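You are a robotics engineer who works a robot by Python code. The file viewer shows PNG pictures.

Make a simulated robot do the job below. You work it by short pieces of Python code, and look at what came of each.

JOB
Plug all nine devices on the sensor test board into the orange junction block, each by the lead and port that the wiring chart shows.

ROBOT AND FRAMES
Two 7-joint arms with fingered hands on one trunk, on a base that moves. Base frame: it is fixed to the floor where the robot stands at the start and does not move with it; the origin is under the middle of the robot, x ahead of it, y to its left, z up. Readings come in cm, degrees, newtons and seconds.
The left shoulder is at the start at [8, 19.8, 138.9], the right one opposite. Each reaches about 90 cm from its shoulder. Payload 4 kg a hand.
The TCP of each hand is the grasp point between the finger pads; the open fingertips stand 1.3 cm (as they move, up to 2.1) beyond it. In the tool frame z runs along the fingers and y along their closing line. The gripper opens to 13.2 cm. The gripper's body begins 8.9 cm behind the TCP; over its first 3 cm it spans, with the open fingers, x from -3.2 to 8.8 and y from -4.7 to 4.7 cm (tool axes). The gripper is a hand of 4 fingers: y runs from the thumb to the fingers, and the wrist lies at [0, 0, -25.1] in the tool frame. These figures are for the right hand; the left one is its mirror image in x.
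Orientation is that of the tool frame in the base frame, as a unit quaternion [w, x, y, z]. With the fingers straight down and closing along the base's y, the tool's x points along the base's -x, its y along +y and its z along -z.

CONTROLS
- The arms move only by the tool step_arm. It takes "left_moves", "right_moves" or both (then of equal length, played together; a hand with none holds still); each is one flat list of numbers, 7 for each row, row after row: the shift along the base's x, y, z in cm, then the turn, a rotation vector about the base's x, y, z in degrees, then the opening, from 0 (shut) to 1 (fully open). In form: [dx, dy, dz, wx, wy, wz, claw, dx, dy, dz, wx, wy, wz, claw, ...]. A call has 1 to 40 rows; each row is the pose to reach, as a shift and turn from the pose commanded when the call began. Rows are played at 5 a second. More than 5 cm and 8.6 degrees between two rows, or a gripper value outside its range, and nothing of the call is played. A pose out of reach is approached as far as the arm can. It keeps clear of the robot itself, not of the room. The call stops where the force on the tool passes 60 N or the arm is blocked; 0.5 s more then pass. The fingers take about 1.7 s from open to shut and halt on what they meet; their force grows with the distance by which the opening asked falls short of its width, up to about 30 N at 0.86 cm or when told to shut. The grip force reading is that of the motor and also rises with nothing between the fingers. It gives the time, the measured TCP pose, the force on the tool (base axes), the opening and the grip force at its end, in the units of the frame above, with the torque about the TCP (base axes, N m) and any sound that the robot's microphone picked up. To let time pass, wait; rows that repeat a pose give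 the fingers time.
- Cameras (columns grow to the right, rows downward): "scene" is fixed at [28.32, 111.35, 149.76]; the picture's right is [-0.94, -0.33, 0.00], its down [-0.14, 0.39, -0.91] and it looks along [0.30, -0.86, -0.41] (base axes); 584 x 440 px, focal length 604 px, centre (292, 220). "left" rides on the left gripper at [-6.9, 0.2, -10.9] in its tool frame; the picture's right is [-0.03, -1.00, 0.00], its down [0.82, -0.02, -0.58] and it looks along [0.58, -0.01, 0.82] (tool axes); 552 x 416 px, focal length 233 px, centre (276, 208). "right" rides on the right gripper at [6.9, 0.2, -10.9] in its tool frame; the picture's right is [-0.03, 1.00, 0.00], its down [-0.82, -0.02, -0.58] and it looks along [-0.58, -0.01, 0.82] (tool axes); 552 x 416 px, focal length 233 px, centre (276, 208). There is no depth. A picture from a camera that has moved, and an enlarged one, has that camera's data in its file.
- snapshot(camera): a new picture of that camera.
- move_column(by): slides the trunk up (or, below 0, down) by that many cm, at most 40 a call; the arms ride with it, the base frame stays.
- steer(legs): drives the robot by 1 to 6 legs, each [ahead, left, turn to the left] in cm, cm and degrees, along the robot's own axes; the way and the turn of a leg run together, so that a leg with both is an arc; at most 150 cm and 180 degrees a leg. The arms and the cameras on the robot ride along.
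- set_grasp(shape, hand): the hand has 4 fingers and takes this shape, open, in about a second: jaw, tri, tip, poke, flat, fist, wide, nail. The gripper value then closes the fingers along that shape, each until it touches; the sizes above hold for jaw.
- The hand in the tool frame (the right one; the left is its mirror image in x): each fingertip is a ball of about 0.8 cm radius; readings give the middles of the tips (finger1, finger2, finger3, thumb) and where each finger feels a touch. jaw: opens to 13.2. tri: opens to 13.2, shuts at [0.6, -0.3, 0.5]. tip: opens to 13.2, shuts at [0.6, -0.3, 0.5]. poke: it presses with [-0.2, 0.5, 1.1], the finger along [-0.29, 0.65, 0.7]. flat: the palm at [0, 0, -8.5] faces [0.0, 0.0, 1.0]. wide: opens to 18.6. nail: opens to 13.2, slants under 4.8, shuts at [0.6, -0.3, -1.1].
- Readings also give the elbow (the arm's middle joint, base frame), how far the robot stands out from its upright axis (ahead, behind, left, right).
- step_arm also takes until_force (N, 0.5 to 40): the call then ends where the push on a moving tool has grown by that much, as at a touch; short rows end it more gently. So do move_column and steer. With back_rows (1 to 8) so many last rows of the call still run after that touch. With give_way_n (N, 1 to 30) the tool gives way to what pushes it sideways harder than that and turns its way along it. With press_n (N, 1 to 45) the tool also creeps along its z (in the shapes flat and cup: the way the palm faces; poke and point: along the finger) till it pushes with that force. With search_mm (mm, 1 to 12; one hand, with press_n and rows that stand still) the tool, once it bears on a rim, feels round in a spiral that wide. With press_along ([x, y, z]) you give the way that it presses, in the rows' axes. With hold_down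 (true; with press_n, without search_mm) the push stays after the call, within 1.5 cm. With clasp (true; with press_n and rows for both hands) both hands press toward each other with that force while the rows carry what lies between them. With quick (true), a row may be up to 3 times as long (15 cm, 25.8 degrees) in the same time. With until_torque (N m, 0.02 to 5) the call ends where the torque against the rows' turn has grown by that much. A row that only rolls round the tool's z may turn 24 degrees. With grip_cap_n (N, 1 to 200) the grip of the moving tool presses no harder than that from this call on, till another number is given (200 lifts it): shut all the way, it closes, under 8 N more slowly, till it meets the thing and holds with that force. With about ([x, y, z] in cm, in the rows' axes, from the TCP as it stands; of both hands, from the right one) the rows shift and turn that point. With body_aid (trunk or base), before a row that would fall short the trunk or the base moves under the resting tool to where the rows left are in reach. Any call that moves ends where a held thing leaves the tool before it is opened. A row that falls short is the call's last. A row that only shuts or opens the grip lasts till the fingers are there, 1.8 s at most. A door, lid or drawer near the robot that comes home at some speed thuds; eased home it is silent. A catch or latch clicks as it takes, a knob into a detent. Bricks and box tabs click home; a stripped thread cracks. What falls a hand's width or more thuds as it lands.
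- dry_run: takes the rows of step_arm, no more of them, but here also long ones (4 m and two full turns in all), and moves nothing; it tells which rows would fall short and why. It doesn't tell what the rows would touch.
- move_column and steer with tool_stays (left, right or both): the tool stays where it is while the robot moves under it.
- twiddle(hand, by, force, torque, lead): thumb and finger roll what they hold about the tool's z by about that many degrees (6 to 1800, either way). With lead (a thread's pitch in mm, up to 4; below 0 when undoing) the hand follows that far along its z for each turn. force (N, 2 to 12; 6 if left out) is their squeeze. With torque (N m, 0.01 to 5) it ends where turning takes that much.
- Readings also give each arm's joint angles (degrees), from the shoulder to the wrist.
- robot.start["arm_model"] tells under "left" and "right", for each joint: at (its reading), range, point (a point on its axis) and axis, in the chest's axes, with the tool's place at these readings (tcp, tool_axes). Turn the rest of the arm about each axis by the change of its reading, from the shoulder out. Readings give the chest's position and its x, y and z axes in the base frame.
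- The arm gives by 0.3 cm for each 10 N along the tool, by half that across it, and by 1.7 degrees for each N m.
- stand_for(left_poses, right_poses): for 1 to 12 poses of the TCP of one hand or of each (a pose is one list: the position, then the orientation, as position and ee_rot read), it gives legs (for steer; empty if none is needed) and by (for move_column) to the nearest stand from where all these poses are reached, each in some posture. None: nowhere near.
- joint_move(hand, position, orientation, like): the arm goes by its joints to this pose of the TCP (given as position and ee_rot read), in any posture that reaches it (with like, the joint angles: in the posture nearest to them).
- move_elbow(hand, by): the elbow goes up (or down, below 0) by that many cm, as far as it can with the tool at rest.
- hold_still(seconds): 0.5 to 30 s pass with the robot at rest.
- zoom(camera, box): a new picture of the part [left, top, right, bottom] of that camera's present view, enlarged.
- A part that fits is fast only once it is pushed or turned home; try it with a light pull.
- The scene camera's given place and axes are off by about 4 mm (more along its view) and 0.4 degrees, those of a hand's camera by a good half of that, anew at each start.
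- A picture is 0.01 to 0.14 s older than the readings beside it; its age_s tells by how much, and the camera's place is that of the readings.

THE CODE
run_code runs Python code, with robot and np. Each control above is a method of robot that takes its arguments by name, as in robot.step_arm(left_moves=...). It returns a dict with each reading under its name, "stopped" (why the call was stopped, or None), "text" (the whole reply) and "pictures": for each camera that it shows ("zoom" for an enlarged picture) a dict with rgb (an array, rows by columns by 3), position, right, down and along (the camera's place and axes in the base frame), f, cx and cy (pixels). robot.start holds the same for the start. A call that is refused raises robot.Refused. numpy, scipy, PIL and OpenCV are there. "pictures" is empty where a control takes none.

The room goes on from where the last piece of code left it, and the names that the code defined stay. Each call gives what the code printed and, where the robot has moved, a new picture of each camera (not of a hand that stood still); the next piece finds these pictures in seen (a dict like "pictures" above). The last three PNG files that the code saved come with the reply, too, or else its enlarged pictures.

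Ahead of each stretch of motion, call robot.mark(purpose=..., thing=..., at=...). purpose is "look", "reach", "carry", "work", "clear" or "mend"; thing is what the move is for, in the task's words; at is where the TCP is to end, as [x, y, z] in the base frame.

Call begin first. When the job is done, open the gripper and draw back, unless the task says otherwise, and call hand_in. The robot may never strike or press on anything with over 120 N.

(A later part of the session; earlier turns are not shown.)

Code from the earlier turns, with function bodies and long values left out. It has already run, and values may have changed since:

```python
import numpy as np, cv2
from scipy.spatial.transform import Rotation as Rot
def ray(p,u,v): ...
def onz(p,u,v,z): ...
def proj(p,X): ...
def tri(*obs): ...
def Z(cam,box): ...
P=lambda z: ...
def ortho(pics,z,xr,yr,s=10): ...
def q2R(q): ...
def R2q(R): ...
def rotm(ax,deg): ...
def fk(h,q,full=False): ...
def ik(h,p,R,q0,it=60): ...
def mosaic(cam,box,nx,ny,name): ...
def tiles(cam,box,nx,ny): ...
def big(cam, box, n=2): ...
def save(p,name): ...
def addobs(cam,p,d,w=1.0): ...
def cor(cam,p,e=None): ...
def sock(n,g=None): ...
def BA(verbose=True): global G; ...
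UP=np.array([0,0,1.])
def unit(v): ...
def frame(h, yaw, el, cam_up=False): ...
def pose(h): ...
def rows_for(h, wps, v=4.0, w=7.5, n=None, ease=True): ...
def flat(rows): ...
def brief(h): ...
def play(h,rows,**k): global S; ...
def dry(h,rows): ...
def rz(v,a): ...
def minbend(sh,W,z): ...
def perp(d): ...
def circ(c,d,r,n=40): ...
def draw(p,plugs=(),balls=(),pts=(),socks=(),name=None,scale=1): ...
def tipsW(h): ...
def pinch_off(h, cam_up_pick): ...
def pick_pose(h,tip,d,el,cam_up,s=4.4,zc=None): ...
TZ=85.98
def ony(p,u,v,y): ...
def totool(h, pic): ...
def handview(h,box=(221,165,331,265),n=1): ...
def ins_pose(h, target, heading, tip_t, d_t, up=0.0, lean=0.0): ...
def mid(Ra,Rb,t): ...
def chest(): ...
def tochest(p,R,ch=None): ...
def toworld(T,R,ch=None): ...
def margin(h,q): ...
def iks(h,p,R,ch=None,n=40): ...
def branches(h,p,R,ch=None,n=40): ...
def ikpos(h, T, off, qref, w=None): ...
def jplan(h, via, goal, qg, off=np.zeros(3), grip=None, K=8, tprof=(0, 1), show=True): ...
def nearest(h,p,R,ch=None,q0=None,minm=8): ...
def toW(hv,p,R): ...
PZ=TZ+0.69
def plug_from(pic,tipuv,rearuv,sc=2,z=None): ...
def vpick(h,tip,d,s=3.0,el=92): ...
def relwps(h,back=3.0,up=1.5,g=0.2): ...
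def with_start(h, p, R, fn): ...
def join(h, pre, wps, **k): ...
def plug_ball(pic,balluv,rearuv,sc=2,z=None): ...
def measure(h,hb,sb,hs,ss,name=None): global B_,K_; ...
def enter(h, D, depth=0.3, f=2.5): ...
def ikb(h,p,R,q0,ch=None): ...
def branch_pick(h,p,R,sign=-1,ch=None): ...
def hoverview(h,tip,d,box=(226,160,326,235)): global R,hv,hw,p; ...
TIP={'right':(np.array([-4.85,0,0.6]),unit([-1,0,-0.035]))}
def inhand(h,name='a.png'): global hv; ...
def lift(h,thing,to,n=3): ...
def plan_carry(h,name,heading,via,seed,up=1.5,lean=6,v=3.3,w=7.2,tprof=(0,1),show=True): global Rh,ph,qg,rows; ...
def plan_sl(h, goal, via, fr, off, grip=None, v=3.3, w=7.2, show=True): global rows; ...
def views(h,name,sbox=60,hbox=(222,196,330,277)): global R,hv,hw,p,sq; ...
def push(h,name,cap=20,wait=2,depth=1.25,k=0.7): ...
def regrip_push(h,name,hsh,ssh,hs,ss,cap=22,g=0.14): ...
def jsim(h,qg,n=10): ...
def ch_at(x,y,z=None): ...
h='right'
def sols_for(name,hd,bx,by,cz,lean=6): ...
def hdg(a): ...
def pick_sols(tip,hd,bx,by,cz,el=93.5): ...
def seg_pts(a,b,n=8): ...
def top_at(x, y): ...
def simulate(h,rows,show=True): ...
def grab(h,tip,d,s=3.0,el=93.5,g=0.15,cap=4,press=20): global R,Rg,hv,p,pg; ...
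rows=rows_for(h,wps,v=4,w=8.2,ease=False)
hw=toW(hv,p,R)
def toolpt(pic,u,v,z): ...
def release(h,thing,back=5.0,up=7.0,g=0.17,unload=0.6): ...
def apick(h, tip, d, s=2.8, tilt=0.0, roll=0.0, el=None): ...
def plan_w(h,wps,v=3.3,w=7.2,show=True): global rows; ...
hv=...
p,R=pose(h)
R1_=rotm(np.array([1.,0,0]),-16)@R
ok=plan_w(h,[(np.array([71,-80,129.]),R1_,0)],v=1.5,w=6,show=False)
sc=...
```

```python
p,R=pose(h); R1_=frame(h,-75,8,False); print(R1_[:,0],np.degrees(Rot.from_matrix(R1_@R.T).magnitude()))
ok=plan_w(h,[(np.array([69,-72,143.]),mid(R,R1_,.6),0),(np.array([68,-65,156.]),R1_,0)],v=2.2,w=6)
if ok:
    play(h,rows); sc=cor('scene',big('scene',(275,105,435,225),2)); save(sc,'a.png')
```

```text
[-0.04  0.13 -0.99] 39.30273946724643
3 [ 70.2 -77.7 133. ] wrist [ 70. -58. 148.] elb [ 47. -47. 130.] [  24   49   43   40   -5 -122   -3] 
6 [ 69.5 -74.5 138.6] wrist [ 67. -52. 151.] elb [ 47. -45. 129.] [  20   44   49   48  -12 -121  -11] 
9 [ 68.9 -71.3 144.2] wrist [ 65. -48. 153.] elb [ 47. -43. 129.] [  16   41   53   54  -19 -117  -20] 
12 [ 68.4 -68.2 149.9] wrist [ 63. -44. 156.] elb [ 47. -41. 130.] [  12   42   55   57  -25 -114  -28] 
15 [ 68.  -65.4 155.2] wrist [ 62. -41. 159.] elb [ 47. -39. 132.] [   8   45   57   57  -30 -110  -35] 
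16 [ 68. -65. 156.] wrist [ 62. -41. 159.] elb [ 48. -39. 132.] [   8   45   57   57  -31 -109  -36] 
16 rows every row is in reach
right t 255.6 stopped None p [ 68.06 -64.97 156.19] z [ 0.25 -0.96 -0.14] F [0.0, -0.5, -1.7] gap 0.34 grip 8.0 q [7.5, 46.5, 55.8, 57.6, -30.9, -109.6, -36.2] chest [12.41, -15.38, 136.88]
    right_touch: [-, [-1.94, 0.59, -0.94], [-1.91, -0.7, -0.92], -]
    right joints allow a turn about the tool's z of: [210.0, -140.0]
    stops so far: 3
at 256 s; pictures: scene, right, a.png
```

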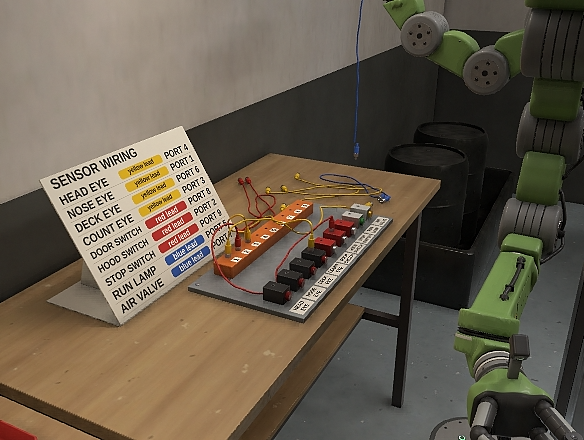

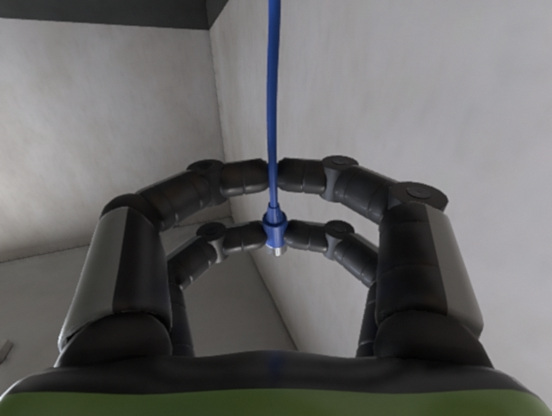

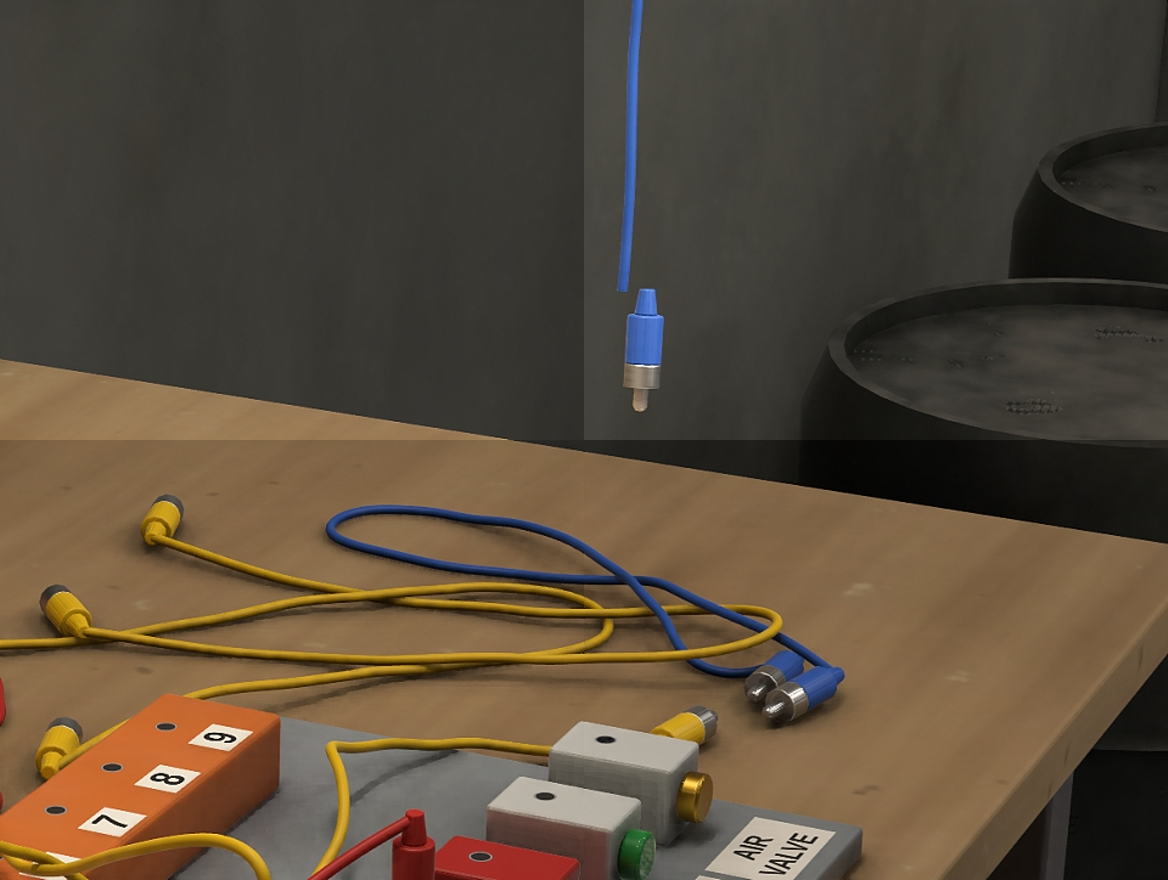

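```python
p,R=pose(h)
wps=[(np.array([60,-63,149.]),frame(h,-85,40,False),0),
     (np.array([62,-65,139.]),frame(h,-125,78,False),0),
     (np.array([72,-66,127.]),frame(h,20,82,True),0),
     (np.array([77,-62,115.]),frame(h,0,76,True),0),
     (np.array([71,-58.5,101.]),frame(h,-5,82,True),0),
     (np.array([62,-58.5,90.5]),frame(h,-5,92,True),0)]
ok=plan_w(h,wps,v=3.2,w=7)
```

```text
3 [ 63.  -63.7 152.8] wrist [ 59. -41. 162.] elb [ 47. -39. 134.] [   8   48   60   57  -15 -136  -23] 
5 [ 60.2 -63.  149.9] wrist [ 58. -43. 165.] elb [ 44. -40. 137.] [  11   47   74   39   12 -162    4]  LIM
6 [ 60.  -63.  148.5] wrist [ 59. -44. 165.] elb [ 41. -40. 141.] [  13   49   89   12   19 -162   16]  JUMP LIM
7 [ 60.1 -63.1 147.3] wrist [ 60. -46. 165.] elb [ 40. -40. 142.] [  14   51   91    4   22 -162   24]  SHORT LIM
8 [ 60.2 -63.3 146.1] wrist [ 61. -48. 166.] elb [ 40. -41. 141.] [  16   50   90    4   25 -162   30]  SHORT LIM
9 [ 60.4 -63.6 144.9] wrist [ 62. -50. 166.] elb [ 40. -41. 141.] [  18   49   90    4   28 -162   35]  SHORT LIM
10 [ 60.6 -63.9 143.8] wrist [ 63. -52. 166.] elb [ 40. -42. 141.] [  19   49   89    4   32 -162   41]  SHORT LIM
11 [ 61.  -64.3 142.6] wrist [ 64. -54. 165.] elb [ 40. -43. 141.] [  22   49   87    4   37 -162   47]  SHORT LIM
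12 [ 61.3 -64.6 141.3] wrist [ 64. -57. 165.] elb [ 40. -44. 140.] [  24   50   85    4   43 -162   54]  SHORT LIM
13 [ 61.7 -64.9 139.9] wrist [ 65. -59. 164.] elb [ 40. -45. 140.] [  26   50   83    4   49 -162   61]  SHORT LIM
14 [ 62.2 -65.1 138.4] wrist [ 65. -61. 163.] elb [ 40. -46. 140.] [  29   51   81    4   56 -162   69]  SHORT LIM
15 [ 63.4 -65.3 136.6] wrist [ 65. -63. 162.] elb [ 41. -47. 140.] [  31   54   75    4   61 -162   77]  SHORT LIM
16 [ 65.2 -65.5 134.7] wrist [ 66. -64. 160.] elb [ 42. -49. 141.] [  32   60   65    4   67 -162   86]  SHORT LIM
17 [ 67.3 -65.7 132.6] wrist [ 67. -65. 158.] elb [ 44. -50. 143.] [  32   69   51    4   71 -162   94]  SHORT LIM
18 [ 69.4 -65.9 130.4] wrist [ 68. -66. 155.] elb [ 45. -51. 143.] [  33   72   45    4   75 -162  102]  SHORT LIM
21 [ 74.3 -65.1 123. ] wrist [ 70. -66. 148.] elb [ 46. -51. 136.] [  32   61   40   19   67 -147  108] 
24 [ 77.  -61.8 114.5] wrist [ 71. -62. 139.] elb [ 46. -49. 128.] [  27   45   41   32   56 -134  115] 
27 [ 73.9 -59.2 105.9] wrist [ 69. -59. 131.] elb [ 43. -46. 121.] [  26   30   44   40   53 -132  117] 
30 [ 69.  -58.5  98. ] wrist [ 67. -58. 123.] elb [ 40. -45. 117.] [  26   19   44   45   49 -130  116] 
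33 [ 63.  -58.5  91.4] wrist [ 63. -59. 116.] elb [ 37. -44. 113.] [  28   11   43   49   47 -130  114] 
34 [ 62.  -58.5  90.5] wrist [ 63. -59. 116.] elb [ 36. -44. 113.] [  28    9   43   49   46 -130  113] 
34 rows right hand would fall short: row 8, 9, 10, 11, 12, 13, 14, 15, 16, 17, 18, 19, 20, 21, 22, 23 (row 8: joint 4, 6 at its end (1 is at the shoulder); short by 1.2 cm and 8.0 degrees; another posture of the arm reaches the last pose; with body_aid the robot looks for a place from which the rows are in reach)
at 259 s; pictures: scene
```

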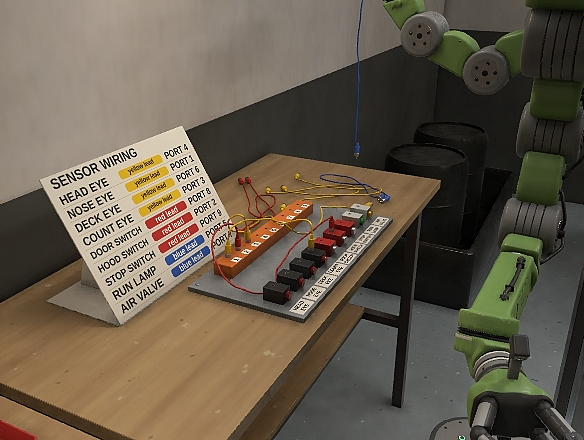

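```python
Rf=frame(h,15,88,True)
wps=[(np.array([60,-63,149.]),frame(h,-70,10,False),0),
     (np.array([68,-64,137.]),frame(h,-58,22,False),0),
     (np.array([81,-66,124.]),mid(frame(h,-55,30,False),Rf,0.22),0),
     (np.array([81,-63,113.]),mid(frame(h,-55,30,False),Rf,0.6),0),
     (np.array([72,-59.5,100.]),mid(frame(h,-55,30,False),Rf,0.95),0),
     (np.array([63,-58.5,89.5]),Rf,0)]
ok=plan_w(h,wps,v=3.2,w=7)
```

```text
3 [ 61.3 -63.3 151.9] wrist [ 54. -40. 156.] elb [ 44. -38. 127.] [   8   28   66   75  -24 -116  -41] 
6 [ 61.7 -63.2 144.7] wrist [ 52. -41. 151.] elb [ 41. -39. 122.] [  10   15   67   84  -13 -119  -39] 
9 [ 68.1 -64.  136.8] wrist [ 56. -44. 146.] elb [ 40. -40. 120.] [  14   13   63   79   -2 -115  -35] 
12 [ 76.2 -65.2 129.9] wrist [ 67. -46. 143.] elb [ 44. -41. 122.] [  13   28   51   59   -5 -112  -15] 
15 [ 81.  -66.  123.7] wrist [ 74. -48. 140.] elb [ 48. -42. 126.] [  14   42   40   42   -2 -111    3] 
18 [ 81.  -65.  118.8] wrist [ 78. -49. 138.] elb [ 49. -42. 129.] [  14   52   33   30    4 -116   28] 
21 [ 81.  -63.3 114. ] wrist [ 80. -51. 136.] elb [ 51. -43. 132.] [  15   62   24   19   12 -116   50] 
24 [ 78.9 -61.5 108.2] wrist [ 79. -54. 132.] elb [ 50. -45. 131.] [  18   60   26   14   22 -116   68] 
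27 [ 73.4 -59.8 101.7] wrist [ 73. -57. 127.] elb [ 45. -45. 125.] [  22   37   48   15   36 -120   83] 
30 [ 67.8 -58.9  94.8] wrist [ 67. -58. 120.] elb [ 40. -45. 120.] [  26   16   59   21   39 -117   85] 
33 [ 63.  -58.5  89.5] wrist [ 62. -59. 115.] elb [ 35. -44. 117.] [  29    3   63   28   38 -112   82] 
33 rows every row is in reach
at 262 s; pictures: scene
```

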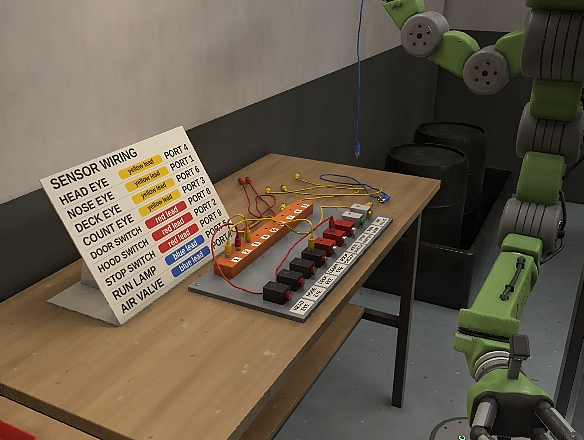

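```python
robot.mark(purpose='carry',thing='blue lead, aside on the table',at=[63.,-58.5,88.])
wps2=wps[3:]
ok=plan_w(h,[(np.array([62,-61.5,149.]),wps[0][1],0),(np.array([68,-62.5,137.]),wps[1][1],0),(np.array([81,-65,124.]),wps[2][1],0)],v=2.8,w=7,show=False)
if ok:
    play(h,rows); sc=cor('scene',big('scene',(275,105,435,225),2)); save(sc,'a.png')
```

```text
17 rows every row is in reach
right t 265.7 stopped None p [ 80.79 -64.92 124.02] z [ 0.28 -0.71 -0.64] F [0.5, -0.1, -0.3] gap 0.34 grip 7.9 q [12.1, 39.6, 42.7, 43.5, -2.9, -111.8, 3.1] chest [12.45, -15.42, 136.88]
    right_touch: [-, [-1.97, 0.62, -0.85], [-1.93, -0.66, -0.77], -]
    right joints allow a turn about the tool's z of: [170.0, -170.0]
    stops so far: 3
at 266 s; pictures: scene, right, a.png
```

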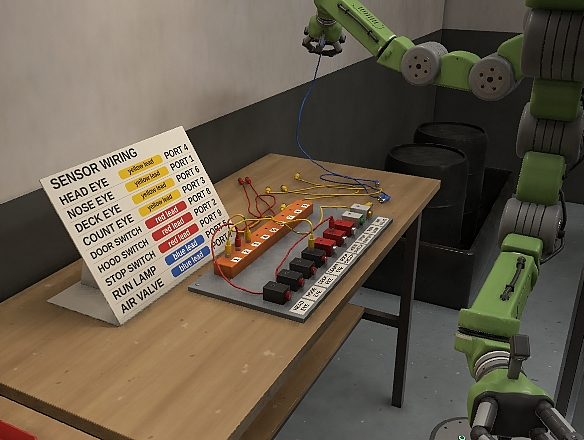

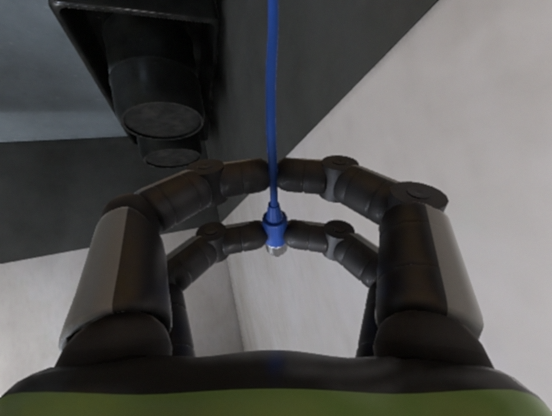

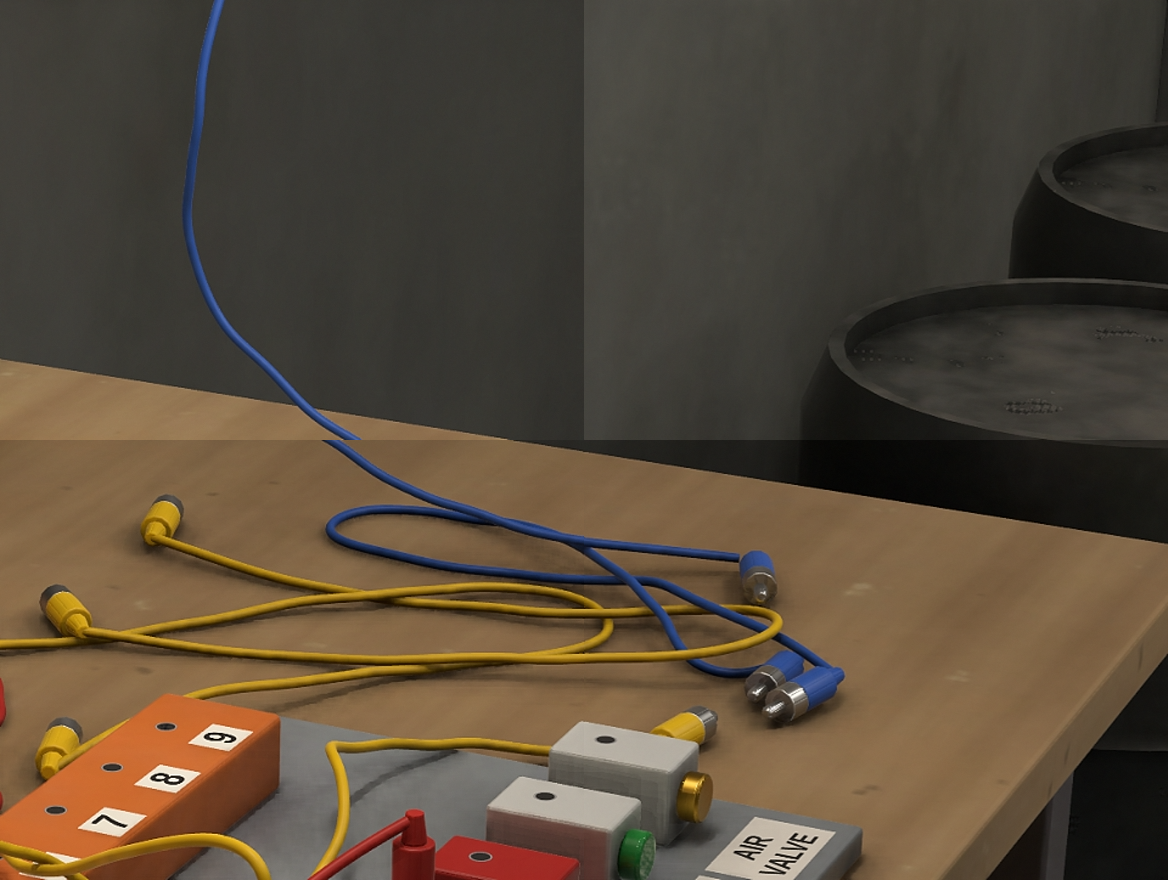

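```python
print(onz(sc,758,562,PZ),onz(sc,760,592,PZ),onz(sc,600,546,86.4),'edge',onz(sc,700,470,TZ),onz(sc,300,405,TZ))
p,R=pose(h); Rf=frame(h,8,90,True)
ok=plan_w(h,[(np.array([83,-65,113.]),mid(R,Rf,0.35),0),(np.array([79,-65,100.]),mid(R,Rf,0.8),0),(np.array([72.5,-64.8,91.]),Rf,0),(np.array([71.5,-64.8,87.6]),Rf,0)],v=2.8,w=7)
if ok:
    play(h,rows); sc=cor('scene',big('scene',(255,115,415,235),2)); save(sc,'a.png')
```

```text
[ 60.47 -59.3   86.67] [ 59.65 -55.84  86.67] [ 67.24 -59.71  86.4 ] edge [ 65.71 -71.93  85.98] [ 85.07 -74.72  85.98]
3 [ 82.3 -65.  119.3] wrist [ 78. -48. 137.] elb [ 49. -42. 128.] [  12   51   33   32   -2 -111   22] 
6 [ 83. -65. 113.] wrist [ 82. -51. 134.] elb [ 52. -43. 133.] [  14   70   12   16    1 -105   43] 
8 [ 82.5 -65.  109.1] wrist [ 83. -53. 131.] elb [ 52. -44. 132.] [  16   81  -10   23    6 -105   54]  SHORT
9 [ 82.  -65.  107.2] wrist [ 83. -55. 130.] elb [ 52. -45. 131.] [  17   79   -9   25   10 -106   59]  SHORT
10 [ 81.3 -65.  105.3] wrist [ 82. -56. 129.] elb [ 52. -46. 131.] [  18   79  -10   24   13 -106   64]  SHORT
11 [ 80.5 -65.  103.4] wrist [ 82. -58. 127.] elb [ 51. -47. 130.] [  20   78  -10   23   16 -106   68]  SHORT
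12 [ 79.6 -65.  101.5] wrist [ 81. -59. 126.] elb [ 51. -47. 130.] [  21   76  -10   23   20 -105   72]  SHORT
13 [ 78.7 -65.   99.4] wrist [ 80. -61. 124.] elb [ 50. -48. 129.] [  23   75  -10   24   22 -104   76]  SHORT
14 [ 77.2 -65.   97.4] wrist [ 78. -62. 122.] elb [ 50. -49. 127.] [  24   72   -9   24   25 -103   78]  SHORT
15 [ 75.4 -64.9  95.2] wrist [ 76. -63. 120.] elb [ 49. -50. 127.] [  26   73  -11   22   26 -100   79] 
18 [ 71.7 -64.8  88.7] wrist [ 72. -65. 114.] elb [ 46. -50. 120.] [  30   58   -8   34   32 -102   84] 
19 [ 71.5 -64.8  87.6] wrist [ 72. -65. 113.] elb [ 46. -50. 120.] [ 30  59  -9  33  31 -99  82] 
19 rows right hand would fall short: row 8, 9, 10, 11, 12, 13, 14 (row 8: the arm is stretched; short by 1.3 cm and 5.0 degrees; another posture of the arm reaches the last pose; with body_aid the robot looks for a place from which the rows are in reach)
at 269 s; pictures: scene
```

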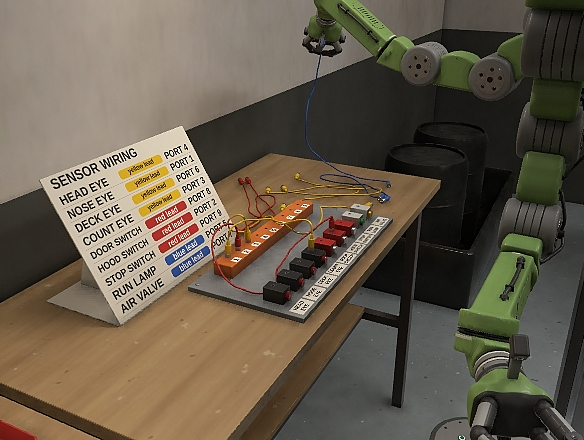

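```python
rows=rows_for(h,[(np.array([79.5,-65,113.]),mid(R,Rf,0.35),0),(np.array([75,-65,100.]),mid(R,Rf,0.8),0),(np.array([71.2,-64.8,91.]),Rf,0),(np.array([70.5,-64.8,87.6]),Rf,0)],v=2.8,w=7)
play(h,rows); sc=cor('scene',big('scene',(255,115,415,235),2)); save(sc,'a.png')
```

```text
right t 275.7 stopped None p [ 70.37 -64.9   87.56] z [ 0.01  0.   -1.  ] F [0.3, 0.5, -0.1] gap 0.3 grip 7.8 q [30.3, 44.8, 20.5, 15.7, 29.6, -96.6, 80.6] chest [12.47, -15.52, 136.68]
    right_touch: [-, [-1.91, 0.7, -0.88], [-1.99, -0.7, -0.81], -]
    right joints allow a turn about the tool's z of: [90.0, -250.0]
    stops so far: 3
at 276 s; pictures: scene, right, a.png
```

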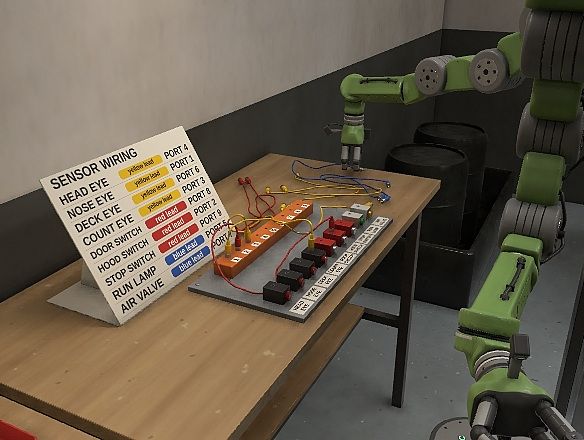

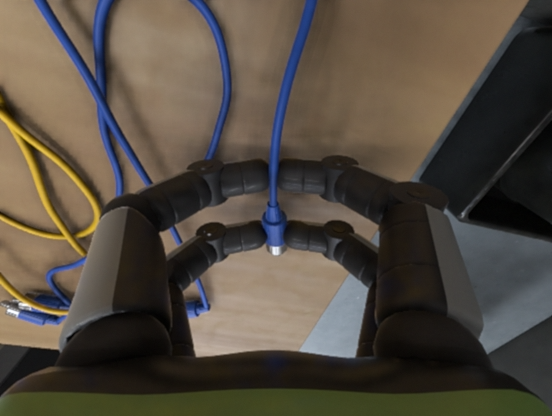

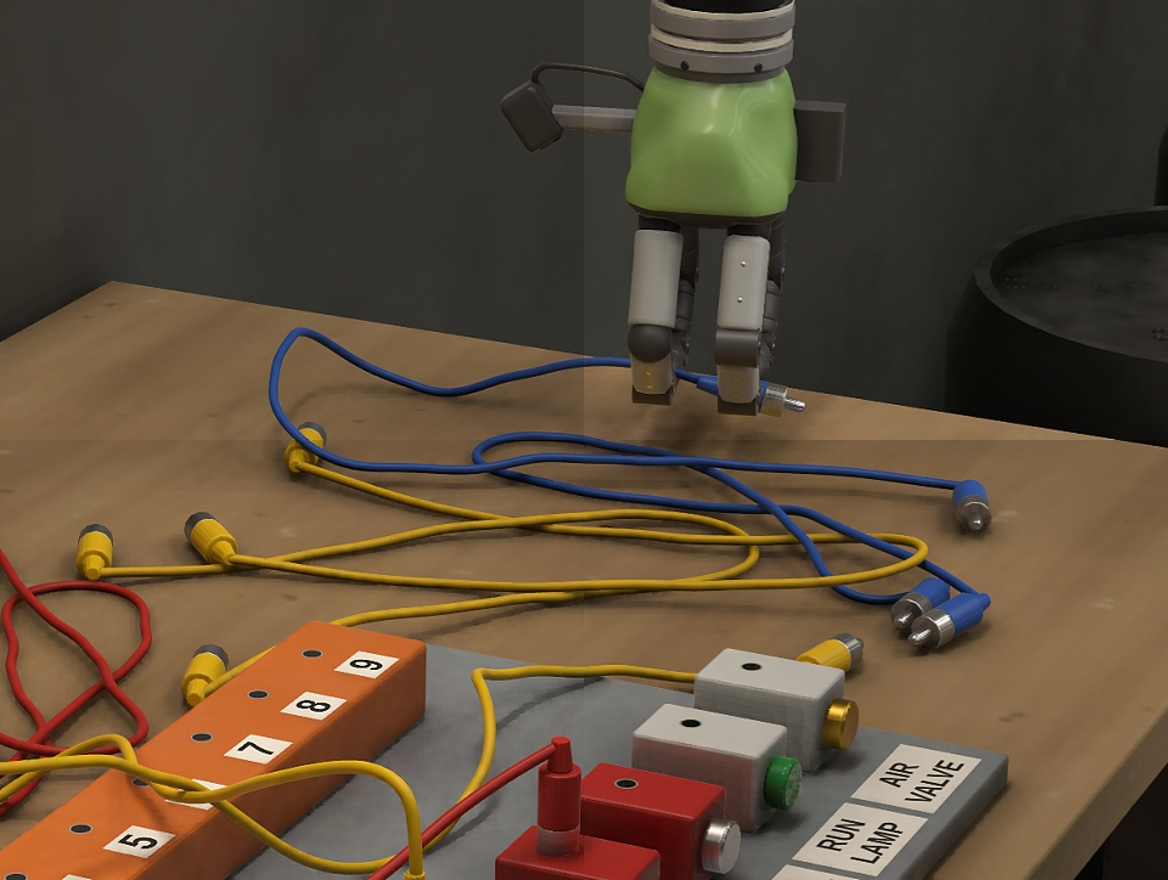

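```python
tip=onz(sc,858,647,PZ); rr=onz(sc,800,668,PZ); d=unit(tip-rr); print(tip,rr,np.degrees(np.arctan2(d[1],d[0])))
play(h,[[0,0.4,-0.7,0,0,0,0],[0,0.6,-1.2,0,0,0,0],[0,0.6,-1.4,0,0,0,0],[0,0.6,-1.4,0,0,0,.08],[0,0.6,-1.4,0,0,0,.19],[0,0.6,-1.4,0,0,0,.19]])
robot.mark(purpose='clear',thing='blue lead',at=[69.,-62.,92.])
play(h,[[0,0,0.8,0,0,0,.19],[0,0,2.2,0,0,0,.19],[-0.5,1,4,0,0,0,.19]])
sc=cor('scene',big('scene',(320,165,400,225),2)); save(sc,'a.png')
```

```text
[ 58.48 -41.68  86.67] [ 60.06 -38.91  86.67] -119.71603185371812
right t 278.6 stopped None p [ 70.57 -64.21  86.  ] z [ 0.01 -0.   -1.  ] F [-0.3, -0.3, 0.2] gap 2.5 grip 0.1 q [29.7, 45.3, 18.1, 15.7, 28.5, -94.2, 80.2] chest [12.47, -15.52, 136.68]
    right joints allow a turn about the tool's z of: [90.0, -250.0]
    stops so far: 3
right t 279.8 stopped None p [ 70.29 -63.19  90.15] z [ 0.01 -0.   -1.  ] F [-0.7, 0.5, -0.4] gap 2.5 grip 0.1 q [29.0, 35.6, 34.7, 16.5, 32.9, -104.3, 85.4] chest [12.46, -15.5, 136.68]
    right joints allow a turn about the tool's z of: [90.0, -260.0]
    stops so far: 3
at 280 s; pictures: scene, right, a.png
```

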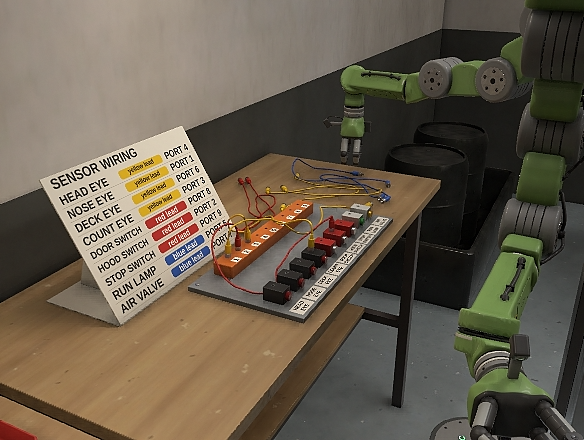

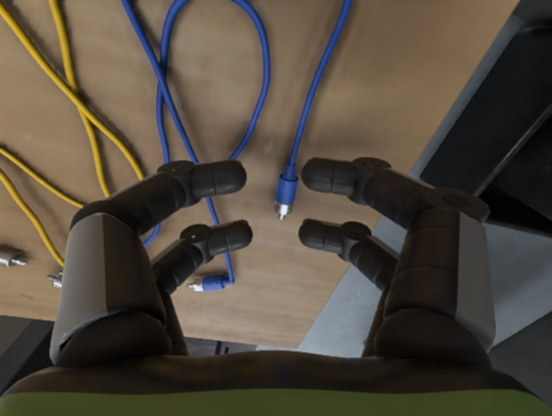

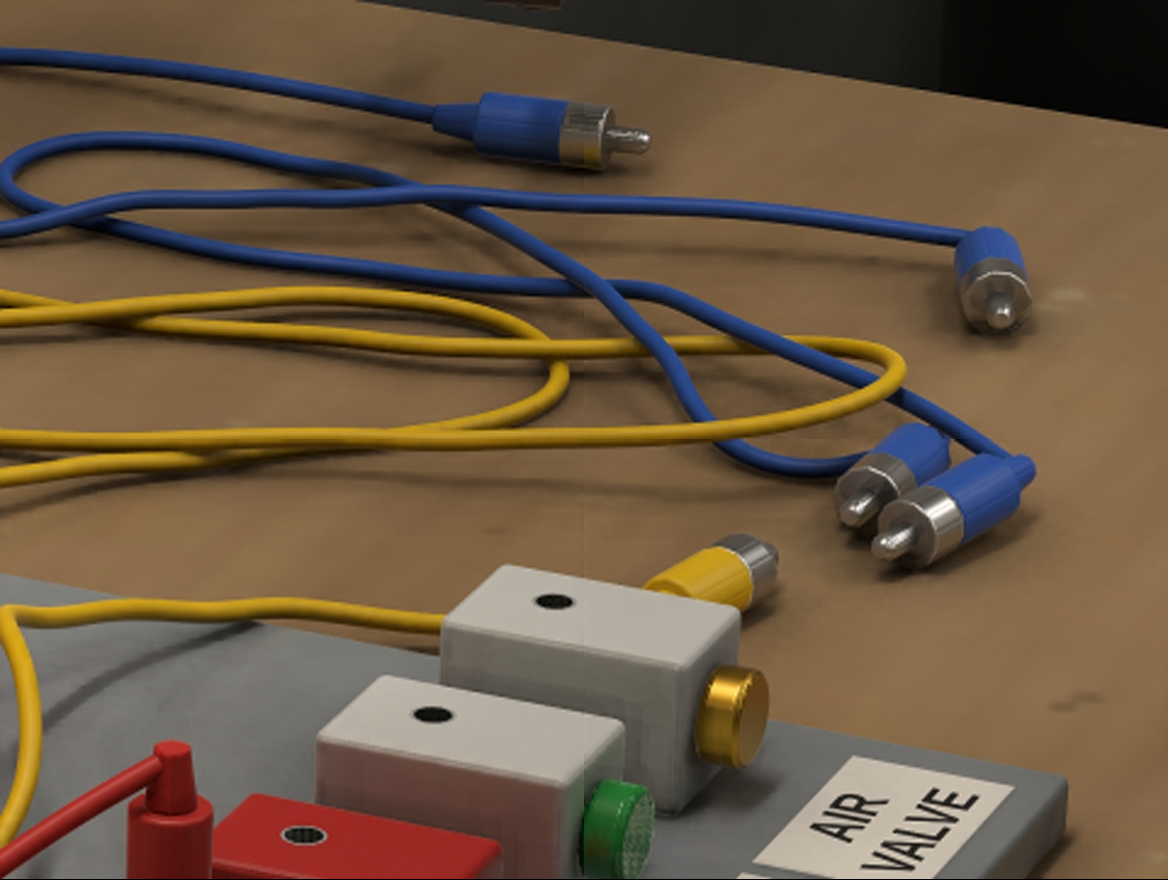

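```python
d=hdg(-120); tip=np.array([58.4,-41.8,PZ]); pg,Rg=apick(h,tip,d,2.9,el=100); print(pg)
robot.mark(purpose='reach',thing='free plug of the yellow lead from port 1',at=list(map(float,pg)))
ok=plan_w(h,[(pg+[7.5,-27.5,6.5],Rg,.17)],v=3,w=7.5)
if ok:
    play(h,rows); S=robot.steer(legs=[[-7.5,27.5,0]]); brief(h); hoverview(h,tip,d,box=(176,110,376,261))
```

```text
[ 60.83 -37.59  85.9 ]
3 [ 69.7 -63.8  90.8] wrist [ 69. -65. 116.] elb [ 43. -49. 120.] [  31   34   36   19   37 -106   69] 
6 [ 68.9 -64.5  91.7] wrist [ 67. -67. 117.] elb [ 42. -50. 120.] [  34   33   36   22   43 -110   47] 
9 [ 68.3 -65.1  92.4] wrist [ 66. -69. 117.] elb [ 41. -51. 120.] [  36   34   34   23   47 -113   31] 
9 rows every row is in reach
right t 282.1 stopped None p [ 68.15 -65.11  92.45] z [ 0.08  0.15 -0.99] F [-0.5, -0.3, 0.9] gap 2.34 grip 0.1 q [36.0, 32.7, 36.8, 22.0, 46.9, -113.1, 31.4] chest [12.45, -15.55, 136.68]
    right joints allow a turn about the tool's z of: [140.0, -210.0]
    stops so far: 3
right t 284.6 stopped None p [ 60.76 -37.14  92.48] z [ 0.08  0.15 -0.99] F [-0.2, 1.1, -0.3] gap 2.34 grip 0.0 q [35.9, 32.7, 36.8, 22.0, 46.8, -113.1, 31.5] chest [4.88, 12.24, 136.68]
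    stops so far: 3
at 285 s; pictures: scene, right, left, a.png
```

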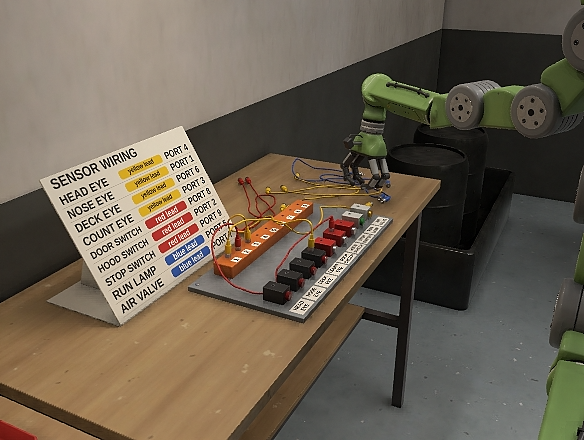

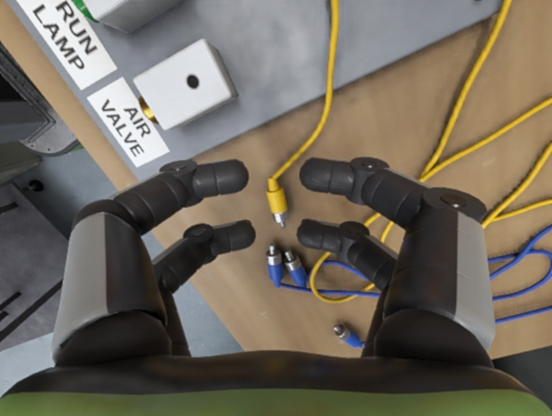

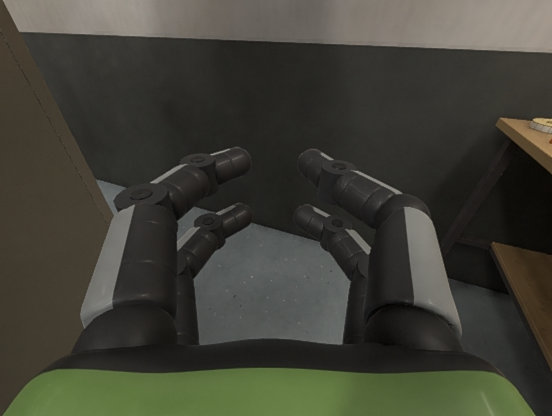

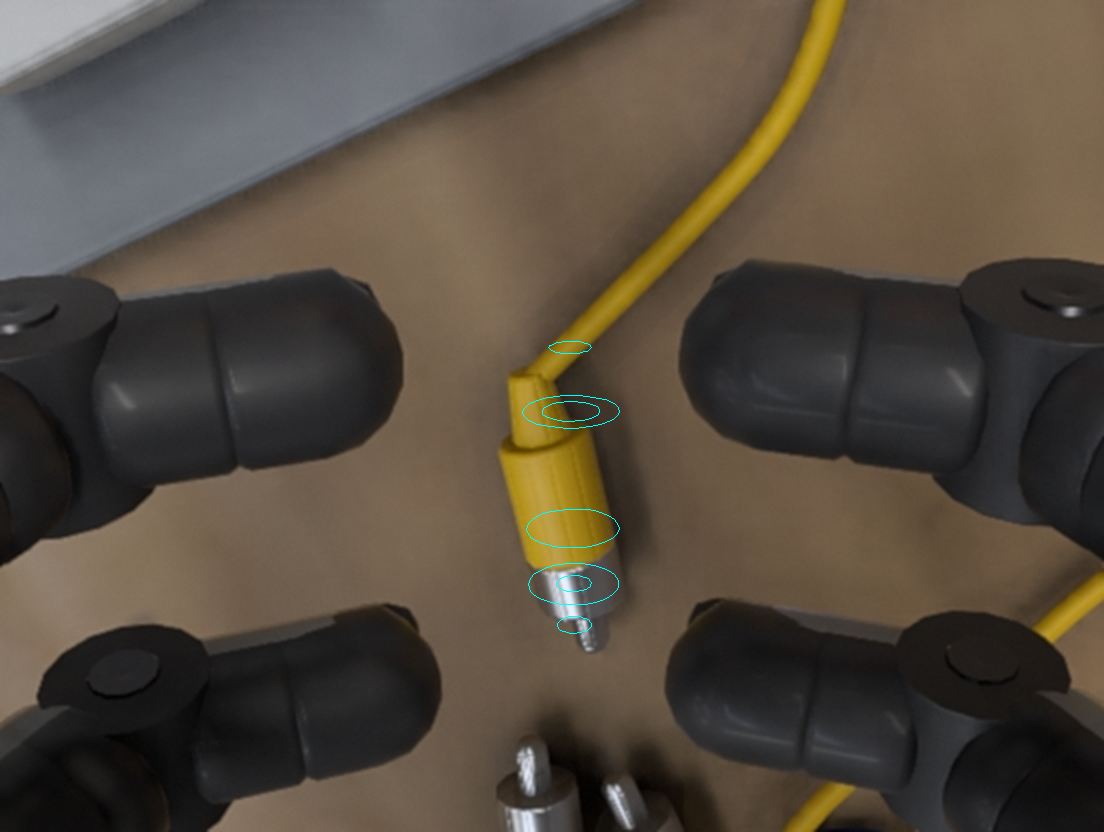

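```python
tip,d=plug_ball(hw,(590,635),(530,378))
E0,E1=onz(hw,35,136,87.2),onz(hw,318,1,87.2); n_=np.cross(unit(E1-E0),UP); print(E0,E1,n_)
for s in (2.9,2.6):
    pg,Rg=apick(h,tip,d,s,el=94)
    print(s,[round(float((pg+Rg@np.array(t)-E0)@n_),2) for t in ((2.8,-4.0,-1.5),(2.8,-4.6,-1.6),(2.6,-1.9,-1.1))])
```

```text
len 4.61 tip [ 58.54 -42.19  86.67] heading -109.0
[ 55.65 -33.13  87.2 ] [ 63.82 -34.16  87.2 ] [-0.12 -0.99  0.  ]
2.9 [0.5, 0.38, 1.1]
2.6 [0.79, 0.68, 1.39]
at 285 s; pictures: none, as the robot has not moved
```

```python
def inhand(h,name='a.png',box=(216,178,336,268)):
    global hv
    hv=totool(h,Z(h,list(box))); draw(hv,plugs=[TIP[h]],name=name,scale=2)
def ngrab(h,tip,d,s=2.8,el=93,g=0.17,cap=6,zs=TZ,roll=0.0):
    global pg,Rg,p,R
    t=np.array([tip[0],tip[1],zs+0.72]); dd=unit([d[0],d[1],0]); pg,Rg=apick(h,t,dd,s,el=el,roll=roll)
    p,R=pose(h); wps=[(pg+[0,0,0.35],Rg,g)]
    if p[2]-pg[2]>2.2: wps.insert(0,(pg+[0,0,1.7],Rg,g))
    play(h,rows_for(h,wps,v=1.3,ease=False))
    if abs(S[h+'_ft_force'][2])>4 or S['stopped']: print('!! early contact'); return False
    play(h,[[0,0,0,0,0,0,g]]*3+[[0,0,0,0,0,0,0.0]]*6,press_n=3,grip_cap_n=cap); print('at',pose(h)[0]-pg,S[h+'_fingertips'])
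    TIP[h]=(Rg.T@(t-pg),Rg.T@dd)
    if pose(h)[0][2]-pg[2]>0.35 or S[h+'_grasp_force']<0.6*cap: print('!! stands high or not shut'); inhand(h); return False
    return True
ok=ngrab(h,tip,d,s=2.7,el=95)
if ok: lift(h,'yellow lead to NOSE EYE','NOSE')
```

```text
right t 286.1 stopped None p [ 60.   -38.12  85.94] z [ 0.03  0.08 -1.  ] F [-0.8, -0.9, 0.2] gap 2.34 grip 0.0 q [34.8, 38.8, 21.9, 22.2, 36.4, -101.7, 15.3] chest [4.84, 12.09, 136.66]
    right joints allow a turn about the tool's z of: [160.0, -190.0]
    stops so far: 3
right t 289.3 stopped None p [ 59.94 -38.04  85.89] z [ 0.03  0.08 -1.  ] F [0.5, 0.0, 2.4] gap 0.15 grip 6.2 q [34.8, 39.1, 21.3, 22.1, 36.2, -101.1, 15.1] chest [4.79, 12.14, 136.66]
    right_touch: [-, [-2.14, 0.69, -1.13], [-1.6, -0.85, -1.08], -]
    right joints allow a turn about the tool's z of: [160.0, -190.0]
    stops so far: 3
at [-0.09 -0.19  0.13] [[1.79, 0.72, -1.17], [-1.77, 1.25, -1.22], [-1.76, -1.42, -1.14], [1.83, -0.41, -1.08]]
right t 290.4 stopped None p [ 59.98 -37.91  88.45] z [ 0.03  0.08 -1.  ] F [-0.2, 0.0, -0.5] gap 0.0 grip 6.1 q [34.8, 35.4, 28.5, 23.0, 38.9, -107.1, 18.3] chest [4.84, 12.1, 136.66]
    right_touch: [-, [-1.92, 0.85, -1.28], [-1.84, -0.61, -1.24], -]
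    right joints allow a turn about the tool's z of: [160.0, -190.0]
    stops so far: 3
at 290 s; pictures: scene, right, a.png
```

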